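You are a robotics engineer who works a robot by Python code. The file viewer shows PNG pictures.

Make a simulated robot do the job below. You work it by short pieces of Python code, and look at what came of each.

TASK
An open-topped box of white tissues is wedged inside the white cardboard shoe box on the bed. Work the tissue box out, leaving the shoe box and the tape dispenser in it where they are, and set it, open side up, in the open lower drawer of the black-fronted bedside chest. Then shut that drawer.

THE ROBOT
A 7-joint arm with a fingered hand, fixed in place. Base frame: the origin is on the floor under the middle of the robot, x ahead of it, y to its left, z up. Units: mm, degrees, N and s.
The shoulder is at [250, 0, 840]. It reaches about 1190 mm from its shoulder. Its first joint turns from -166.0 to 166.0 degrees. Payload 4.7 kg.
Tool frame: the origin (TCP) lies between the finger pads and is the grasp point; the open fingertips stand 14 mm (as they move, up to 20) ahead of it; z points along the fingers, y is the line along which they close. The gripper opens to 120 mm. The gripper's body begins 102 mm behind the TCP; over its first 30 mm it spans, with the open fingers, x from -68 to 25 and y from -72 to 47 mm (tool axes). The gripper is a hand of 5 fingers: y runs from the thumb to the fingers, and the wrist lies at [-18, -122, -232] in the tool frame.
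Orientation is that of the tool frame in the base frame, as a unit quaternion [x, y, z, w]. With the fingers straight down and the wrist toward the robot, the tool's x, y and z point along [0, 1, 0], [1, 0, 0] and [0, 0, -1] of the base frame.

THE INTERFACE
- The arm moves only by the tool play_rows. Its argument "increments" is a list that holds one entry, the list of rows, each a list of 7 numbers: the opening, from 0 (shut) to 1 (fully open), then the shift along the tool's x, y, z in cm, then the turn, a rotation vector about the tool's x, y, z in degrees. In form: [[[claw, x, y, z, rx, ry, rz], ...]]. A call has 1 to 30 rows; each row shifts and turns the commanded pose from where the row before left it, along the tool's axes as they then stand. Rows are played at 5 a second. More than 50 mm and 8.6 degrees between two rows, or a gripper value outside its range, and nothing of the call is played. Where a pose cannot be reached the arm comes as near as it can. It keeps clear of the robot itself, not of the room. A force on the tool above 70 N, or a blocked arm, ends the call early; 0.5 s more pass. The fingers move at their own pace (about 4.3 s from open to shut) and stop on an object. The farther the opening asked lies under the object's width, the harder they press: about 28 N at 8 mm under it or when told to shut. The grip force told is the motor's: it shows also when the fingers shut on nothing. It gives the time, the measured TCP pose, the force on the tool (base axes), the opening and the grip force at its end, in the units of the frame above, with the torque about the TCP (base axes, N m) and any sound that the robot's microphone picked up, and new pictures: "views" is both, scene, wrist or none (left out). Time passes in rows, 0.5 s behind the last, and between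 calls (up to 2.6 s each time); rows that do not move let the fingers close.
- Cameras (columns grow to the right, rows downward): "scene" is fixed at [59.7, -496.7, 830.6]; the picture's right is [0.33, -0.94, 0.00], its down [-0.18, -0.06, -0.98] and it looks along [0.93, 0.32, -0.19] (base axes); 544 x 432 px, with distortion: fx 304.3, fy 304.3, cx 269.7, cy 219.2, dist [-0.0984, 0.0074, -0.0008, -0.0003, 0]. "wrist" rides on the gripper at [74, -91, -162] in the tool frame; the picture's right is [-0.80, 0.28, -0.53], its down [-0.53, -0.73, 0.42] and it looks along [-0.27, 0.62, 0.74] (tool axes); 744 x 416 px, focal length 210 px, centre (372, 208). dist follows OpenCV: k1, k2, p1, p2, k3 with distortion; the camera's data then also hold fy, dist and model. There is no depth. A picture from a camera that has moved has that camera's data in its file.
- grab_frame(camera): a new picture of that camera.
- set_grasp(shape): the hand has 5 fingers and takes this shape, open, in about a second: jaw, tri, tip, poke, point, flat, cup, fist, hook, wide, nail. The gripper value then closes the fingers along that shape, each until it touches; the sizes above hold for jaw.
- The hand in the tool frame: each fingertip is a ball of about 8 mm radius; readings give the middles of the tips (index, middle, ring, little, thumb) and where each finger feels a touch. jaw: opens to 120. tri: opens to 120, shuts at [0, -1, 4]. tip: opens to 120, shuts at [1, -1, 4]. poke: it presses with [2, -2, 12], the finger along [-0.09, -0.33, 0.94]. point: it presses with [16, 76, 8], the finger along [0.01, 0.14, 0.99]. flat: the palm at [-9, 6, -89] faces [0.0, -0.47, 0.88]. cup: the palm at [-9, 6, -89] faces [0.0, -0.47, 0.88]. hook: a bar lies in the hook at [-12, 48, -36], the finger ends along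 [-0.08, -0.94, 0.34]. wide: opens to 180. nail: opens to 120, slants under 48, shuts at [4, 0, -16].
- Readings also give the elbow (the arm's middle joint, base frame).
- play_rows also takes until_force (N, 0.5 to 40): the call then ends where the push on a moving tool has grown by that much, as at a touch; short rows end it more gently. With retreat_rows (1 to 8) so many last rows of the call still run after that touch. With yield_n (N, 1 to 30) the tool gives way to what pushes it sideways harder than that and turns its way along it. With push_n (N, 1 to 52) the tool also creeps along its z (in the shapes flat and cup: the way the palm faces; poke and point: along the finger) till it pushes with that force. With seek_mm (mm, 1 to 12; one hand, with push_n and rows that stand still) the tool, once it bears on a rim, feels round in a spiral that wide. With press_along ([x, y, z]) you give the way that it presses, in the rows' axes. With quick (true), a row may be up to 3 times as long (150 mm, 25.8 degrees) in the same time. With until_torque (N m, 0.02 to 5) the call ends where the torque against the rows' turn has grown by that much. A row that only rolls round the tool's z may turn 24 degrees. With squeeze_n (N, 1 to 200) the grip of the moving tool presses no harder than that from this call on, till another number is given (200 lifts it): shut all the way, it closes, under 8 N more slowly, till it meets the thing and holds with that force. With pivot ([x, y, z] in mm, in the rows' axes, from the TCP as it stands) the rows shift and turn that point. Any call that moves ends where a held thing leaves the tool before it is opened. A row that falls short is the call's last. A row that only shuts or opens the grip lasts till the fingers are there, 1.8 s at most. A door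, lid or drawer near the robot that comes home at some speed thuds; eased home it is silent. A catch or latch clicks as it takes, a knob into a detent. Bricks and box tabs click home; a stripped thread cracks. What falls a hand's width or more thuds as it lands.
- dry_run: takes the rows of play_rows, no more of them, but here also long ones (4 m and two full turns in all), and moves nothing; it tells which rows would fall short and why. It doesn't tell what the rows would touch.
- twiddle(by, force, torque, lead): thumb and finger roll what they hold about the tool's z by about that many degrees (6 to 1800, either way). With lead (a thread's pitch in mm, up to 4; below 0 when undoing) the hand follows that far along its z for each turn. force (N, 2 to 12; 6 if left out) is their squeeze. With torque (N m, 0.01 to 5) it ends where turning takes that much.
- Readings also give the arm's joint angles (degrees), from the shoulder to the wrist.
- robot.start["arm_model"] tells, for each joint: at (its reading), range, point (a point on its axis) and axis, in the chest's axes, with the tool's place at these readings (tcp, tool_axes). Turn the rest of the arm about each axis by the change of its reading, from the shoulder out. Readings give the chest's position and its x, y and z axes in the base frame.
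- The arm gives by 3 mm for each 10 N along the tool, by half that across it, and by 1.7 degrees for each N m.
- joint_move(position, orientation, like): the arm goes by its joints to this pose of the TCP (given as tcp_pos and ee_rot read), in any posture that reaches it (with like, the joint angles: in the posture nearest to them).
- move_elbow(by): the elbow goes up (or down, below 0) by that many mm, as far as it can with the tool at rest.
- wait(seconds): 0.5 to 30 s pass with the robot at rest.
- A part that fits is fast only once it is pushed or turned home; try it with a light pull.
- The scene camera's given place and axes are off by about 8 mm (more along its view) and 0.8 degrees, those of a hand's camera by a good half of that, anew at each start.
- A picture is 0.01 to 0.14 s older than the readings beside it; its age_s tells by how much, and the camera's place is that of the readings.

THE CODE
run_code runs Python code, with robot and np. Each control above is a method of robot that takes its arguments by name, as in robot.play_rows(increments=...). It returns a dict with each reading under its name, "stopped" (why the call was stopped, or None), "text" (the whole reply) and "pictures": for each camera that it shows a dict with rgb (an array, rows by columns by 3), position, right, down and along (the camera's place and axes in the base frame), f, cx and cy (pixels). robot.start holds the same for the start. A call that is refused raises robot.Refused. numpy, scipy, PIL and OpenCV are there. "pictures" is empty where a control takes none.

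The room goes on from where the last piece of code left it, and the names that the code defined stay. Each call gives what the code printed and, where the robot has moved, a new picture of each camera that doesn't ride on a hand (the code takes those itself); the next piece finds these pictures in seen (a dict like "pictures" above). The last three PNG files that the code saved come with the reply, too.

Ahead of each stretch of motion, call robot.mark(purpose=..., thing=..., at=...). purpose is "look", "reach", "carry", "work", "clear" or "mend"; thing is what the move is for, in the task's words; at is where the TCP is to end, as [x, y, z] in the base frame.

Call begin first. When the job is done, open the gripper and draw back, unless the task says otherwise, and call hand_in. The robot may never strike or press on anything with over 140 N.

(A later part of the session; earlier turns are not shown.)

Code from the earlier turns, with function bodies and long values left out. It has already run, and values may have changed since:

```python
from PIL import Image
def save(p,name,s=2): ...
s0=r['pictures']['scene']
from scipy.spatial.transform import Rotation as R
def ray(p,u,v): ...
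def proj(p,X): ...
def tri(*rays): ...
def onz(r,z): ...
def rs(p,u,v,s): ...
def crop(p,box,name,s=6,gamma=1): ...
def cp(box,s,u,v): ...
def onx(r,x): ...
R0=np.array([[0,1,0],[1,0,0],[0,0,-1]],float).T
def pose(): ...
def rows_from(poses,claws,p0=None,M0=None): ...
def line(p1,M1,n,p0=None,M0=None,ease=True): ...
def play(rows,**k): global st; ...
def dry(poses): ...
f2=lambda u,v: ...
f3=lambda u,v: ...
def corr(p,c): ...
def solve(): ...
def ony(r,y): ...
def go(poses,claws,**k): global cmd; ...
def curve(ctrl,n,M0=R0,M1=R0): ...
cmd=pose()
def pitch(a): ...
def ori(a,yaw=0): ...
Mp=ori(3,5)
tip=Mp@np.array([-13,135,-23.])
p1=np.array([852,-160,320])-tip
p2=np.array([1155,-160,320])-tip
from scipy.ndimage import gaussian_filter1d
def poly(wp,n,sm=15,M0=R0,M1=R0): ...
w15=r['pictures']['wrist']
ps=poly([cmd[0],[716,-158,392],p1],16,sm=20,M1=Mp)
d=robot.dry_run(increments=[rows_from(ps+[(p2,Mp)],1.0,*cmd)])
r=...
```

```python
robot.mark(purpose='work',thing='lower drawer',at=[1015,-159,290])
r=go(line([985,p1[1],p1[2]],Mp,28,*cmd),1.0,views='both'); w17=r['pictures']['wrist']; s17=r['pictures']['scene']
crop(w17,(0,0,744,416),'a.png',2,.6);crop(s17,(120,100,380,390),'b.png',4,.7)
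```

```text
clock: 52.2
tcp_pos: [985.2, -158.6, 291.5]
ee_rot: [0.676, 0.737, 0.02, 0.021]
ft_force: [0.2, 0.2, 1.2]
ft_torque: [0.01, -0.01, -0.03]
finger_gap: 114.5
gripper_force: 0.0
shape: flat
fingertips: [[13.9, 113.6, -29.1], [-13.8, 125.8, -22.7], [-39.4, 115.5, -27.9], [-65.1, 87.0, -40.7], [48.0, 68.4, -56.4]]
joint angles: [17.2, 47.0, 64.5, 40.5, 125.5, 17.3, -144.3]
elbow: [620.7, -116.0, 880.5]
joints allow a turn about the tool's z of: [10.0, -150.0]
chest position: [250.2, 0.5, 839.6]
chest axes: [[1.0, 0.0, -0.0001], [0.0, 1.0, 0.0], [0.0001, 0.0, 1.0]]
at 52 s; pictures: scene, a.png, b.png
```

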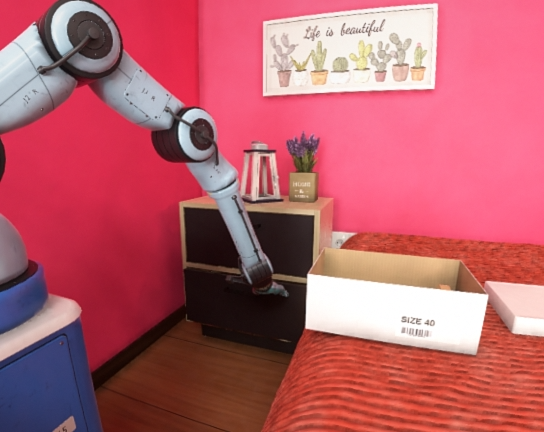

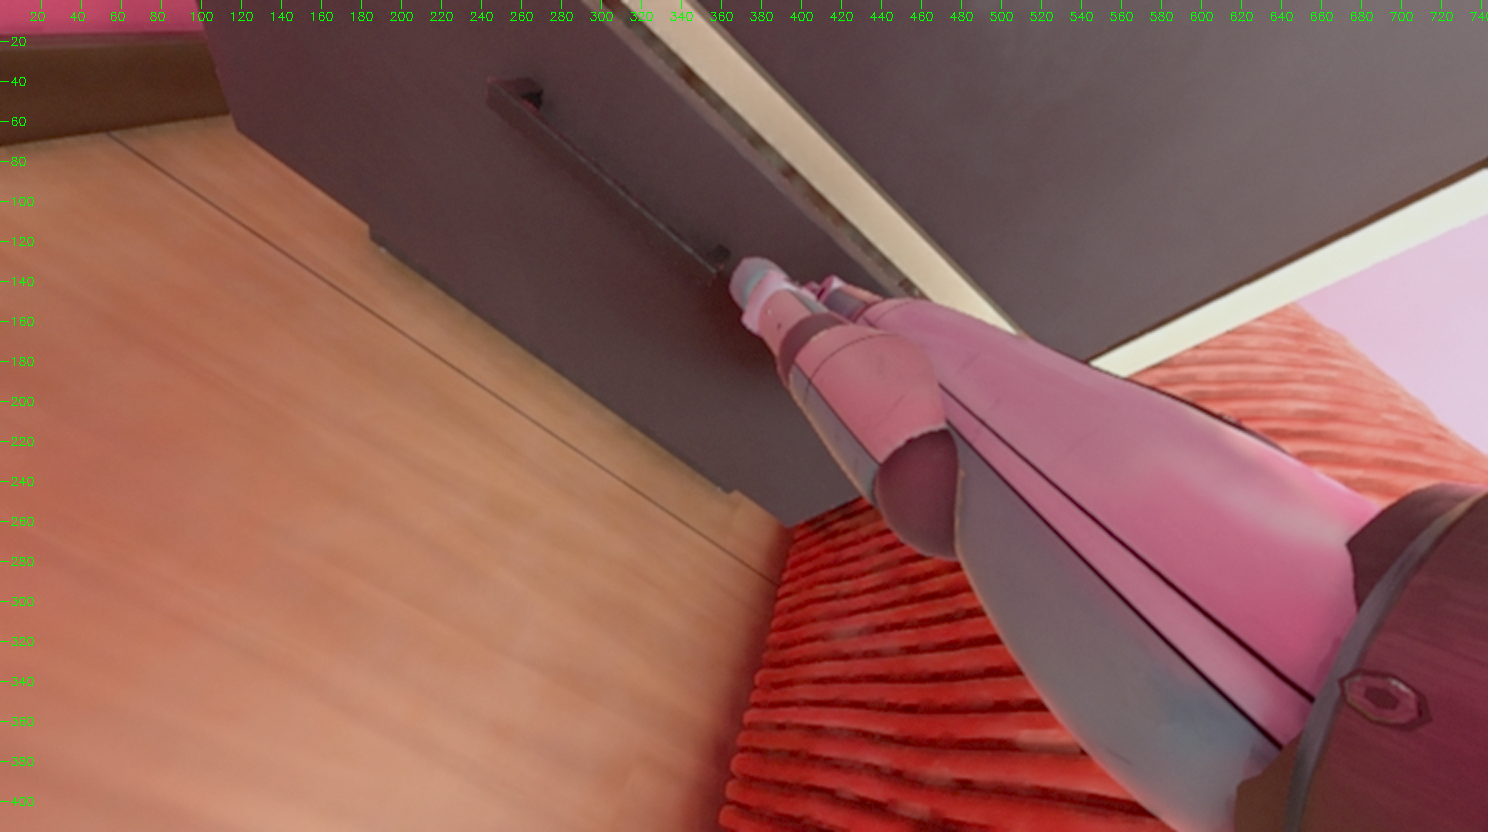

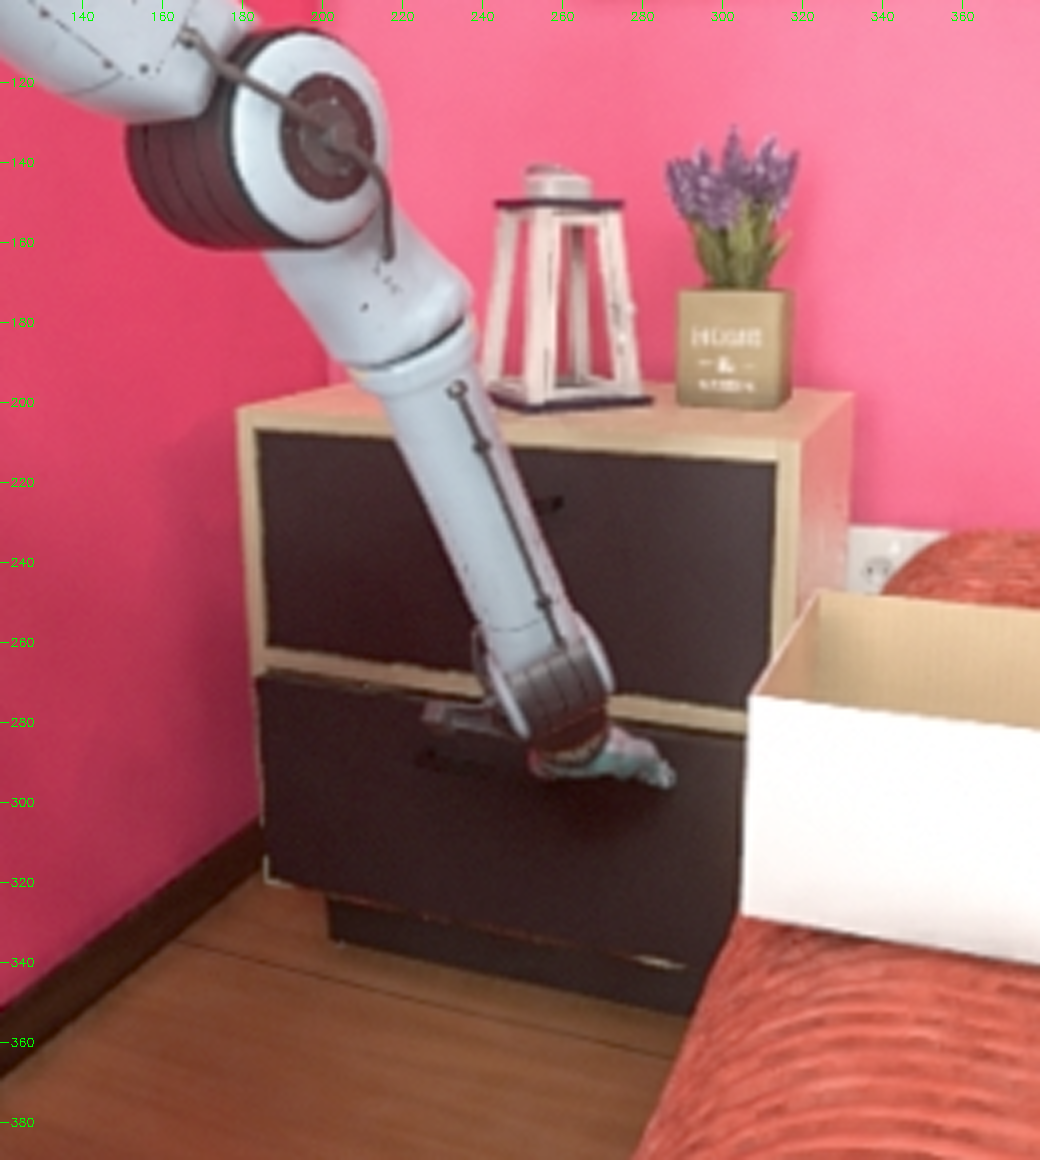

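```python
robot.mark(purpose='work',thing='lower drawer',at=[1018,-159,290])
r=go(line([1028,p1[1],p1[2]],Mp,13,*cmd,ease=False),1.0,until_force=16,views='both'); w18=r['pictures']['wrist']; s18=r['pictures']['scene']
crop(w18,(0,0,744,416),'a.png',2,.6);crop(s18,(160,180,340,370),'b.png',6,.7)
```

```text
clock: 55.5
tcp_pos: [1018.2, -159.6, 288.2]
ee_rot: [0.675, 0.737, 0.025, 0.025]
ft_force: [-5.4, 0.5, -0.3]
ft_torque: [-0.01, -0.05, 0.06]
finger_gap: 114.5
gripper_force: 0.1
shape: flat
fingertips: [[13.9, 113.6, -29.1], [-13.1, 125.0, -21.3], [-39.4, 115.5, -27.9], [-65.2, 88.0, -39.9], [48.0, 68.4, -56.4]]
touch: [-, [-16.9, 135.0, -20.2], -, -, -]
joint angles: [16.6, 52.2, 58.6, 39.0, 121.7, 16.4, -139.5]
elbow: [640.9, -117.0, 860.1]
joints allow a turn about the tool's z of: [20.0, -110.0]
chest position: [250.3, 0.5, 839.6]
chest axes: [[1.0, 0.0002, -0.0001], [-0.0002, 1.0, 0.0], [0.0001, 0.0, 1.0]]
heard: thud
stopped in row 13: the force on the tool changed by as much as was asked; the commanded pose now lies on the row's line, as far along as the tool got
at 56 s; pictures: scene, a.png, b.png
```

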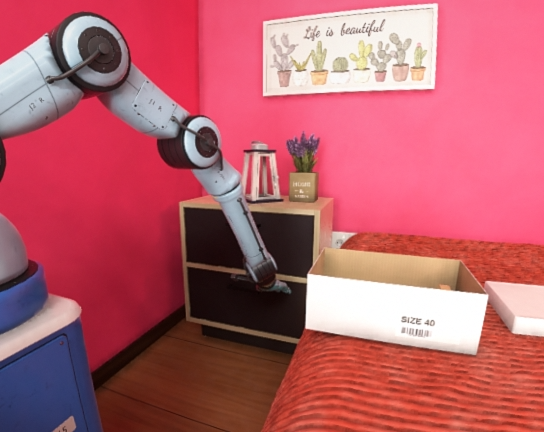

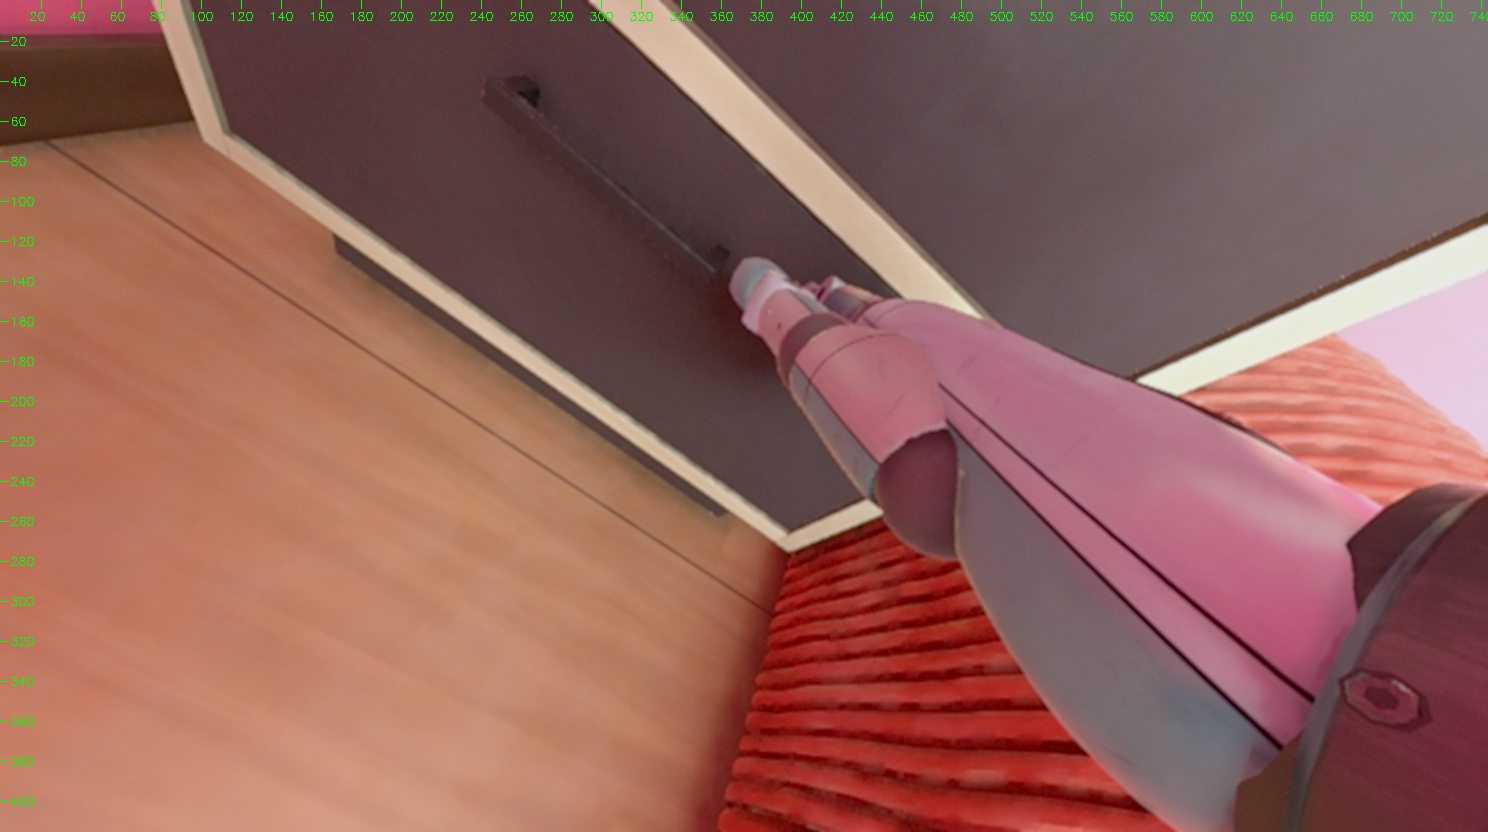

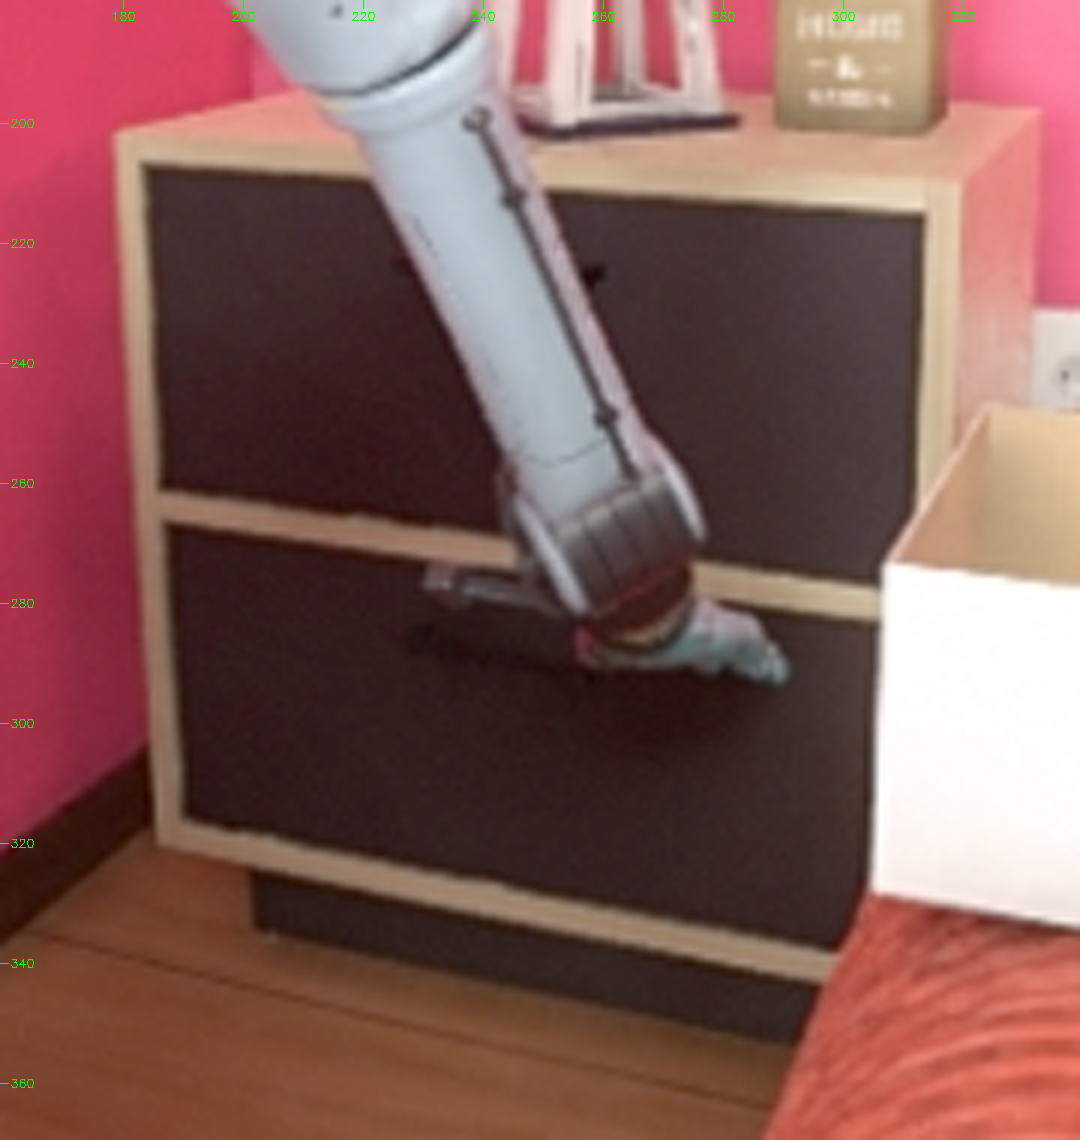

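```python
robot.mark(purpose='clear',thing='lower drawer',at=[850,-150,450])
ps=curve([cmd[0],[920,-158,295],[850,-150,450]],10,cmd[1],Mp)
r=go(ps,1.0,views='both'); w19=r['pictures']['wrist']; s19=r['pictures']['scene']
crop(w19,(0,0,744,416),'a.png',2,.6)
Image.fromarray(np.hstack([s0['rgb'],s19['rgb']])).resize((1632,648),Image.LANCZOS).save('b.png')
```

```text
clock: 58.1
tcp_pos: [855.6, -148.5, 455.4]
ee_rot: [0.675, 0.737, 0.015, 0.014]
ft_force: [0.2, -0.7, 0.2]
ft_torque: [0.0, 0.03, 0.0]
finger_gap: 114.5
gripper_force: 0.0
shape: flat
fingertips: [[13.9, 113.6, -29.1], [-13.9, 125.8, -24.1], [-39.4, 115.5, -27.9], [-65.2, 88.0, -39.9], [48.0, 68.4, -56.4]]
joint angles: [20.5, 8.3, 78.5, 67.3, 123.3, 19.1, -145.0]
elbow: [514.6, -97.7, 1053.2]
joints allow a turn about the tool's z of: [10.0, -140.0]
chest position: [250.2, 0.5, 839.6]
chest axes: [[1.0, 0.0, -0.0001], [0.0, 1.0, 0.0], [0.0001, 0.0, 1.0]]
at 58 s; pictures: scene, a.png, b.png
```

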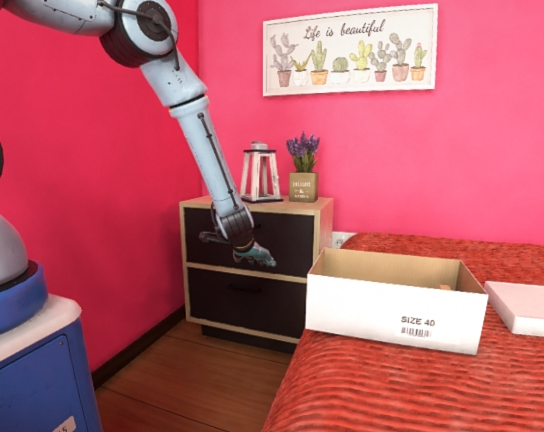

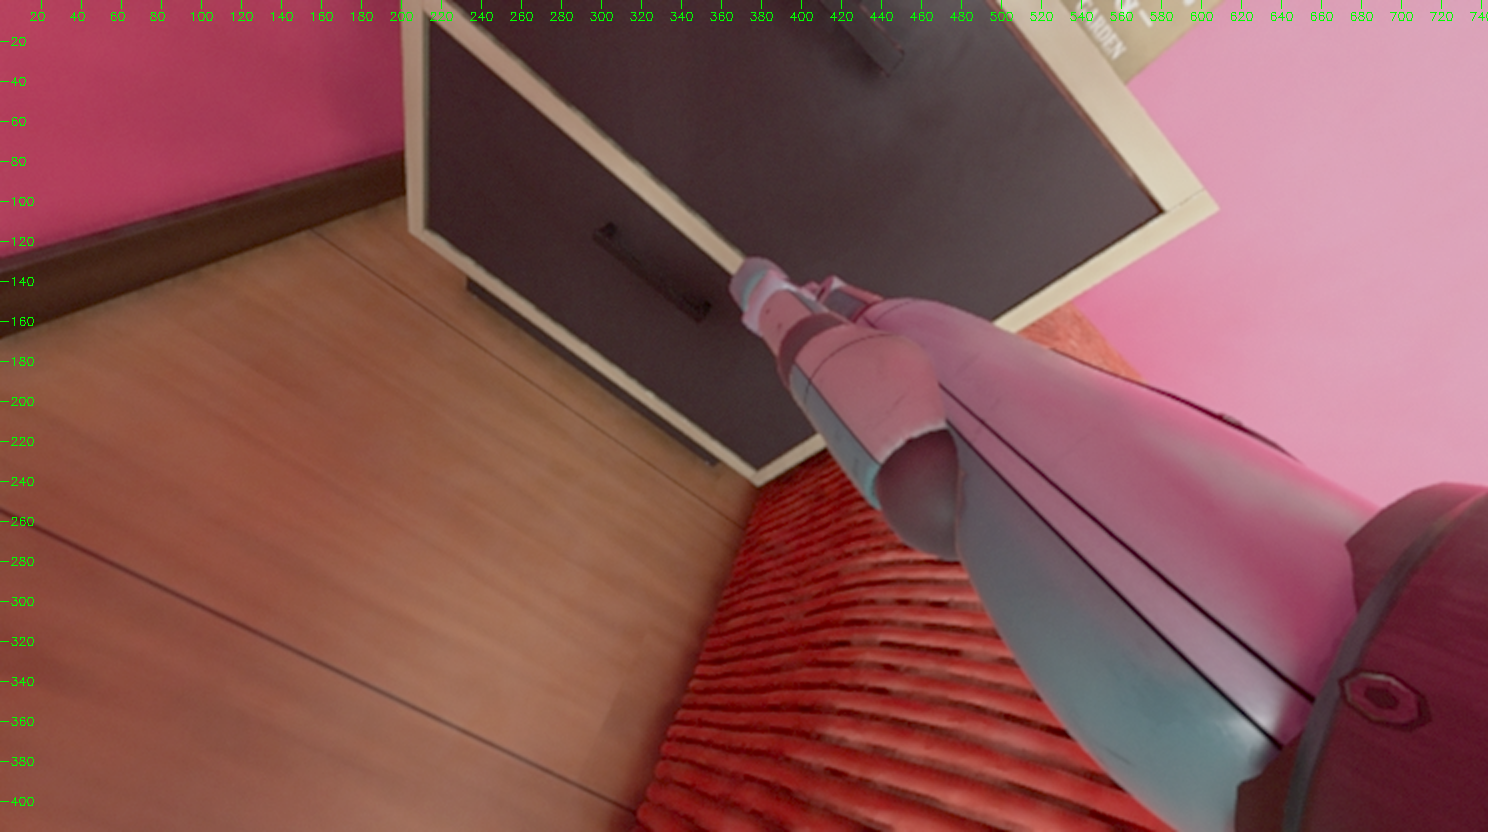

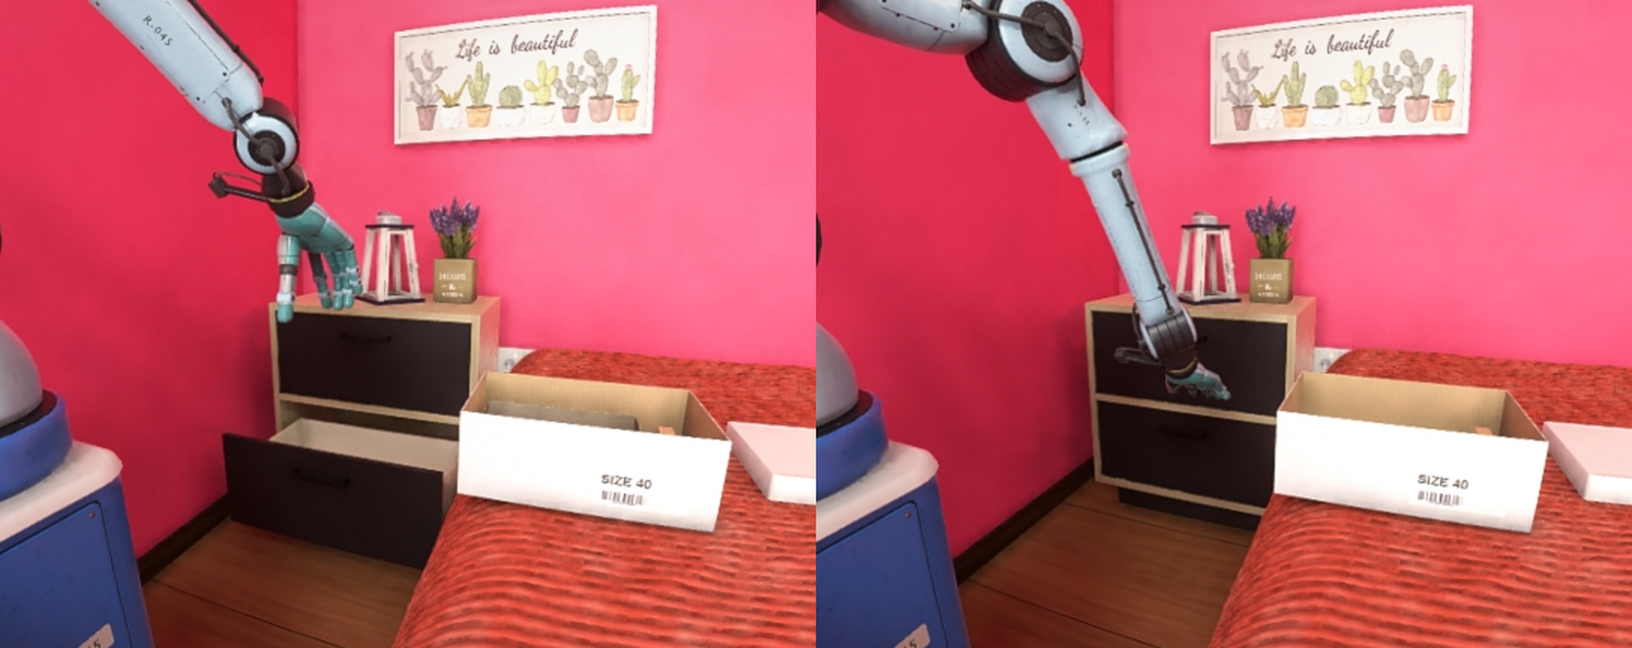

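Request:
hand_in()

```text
Handed in.
```

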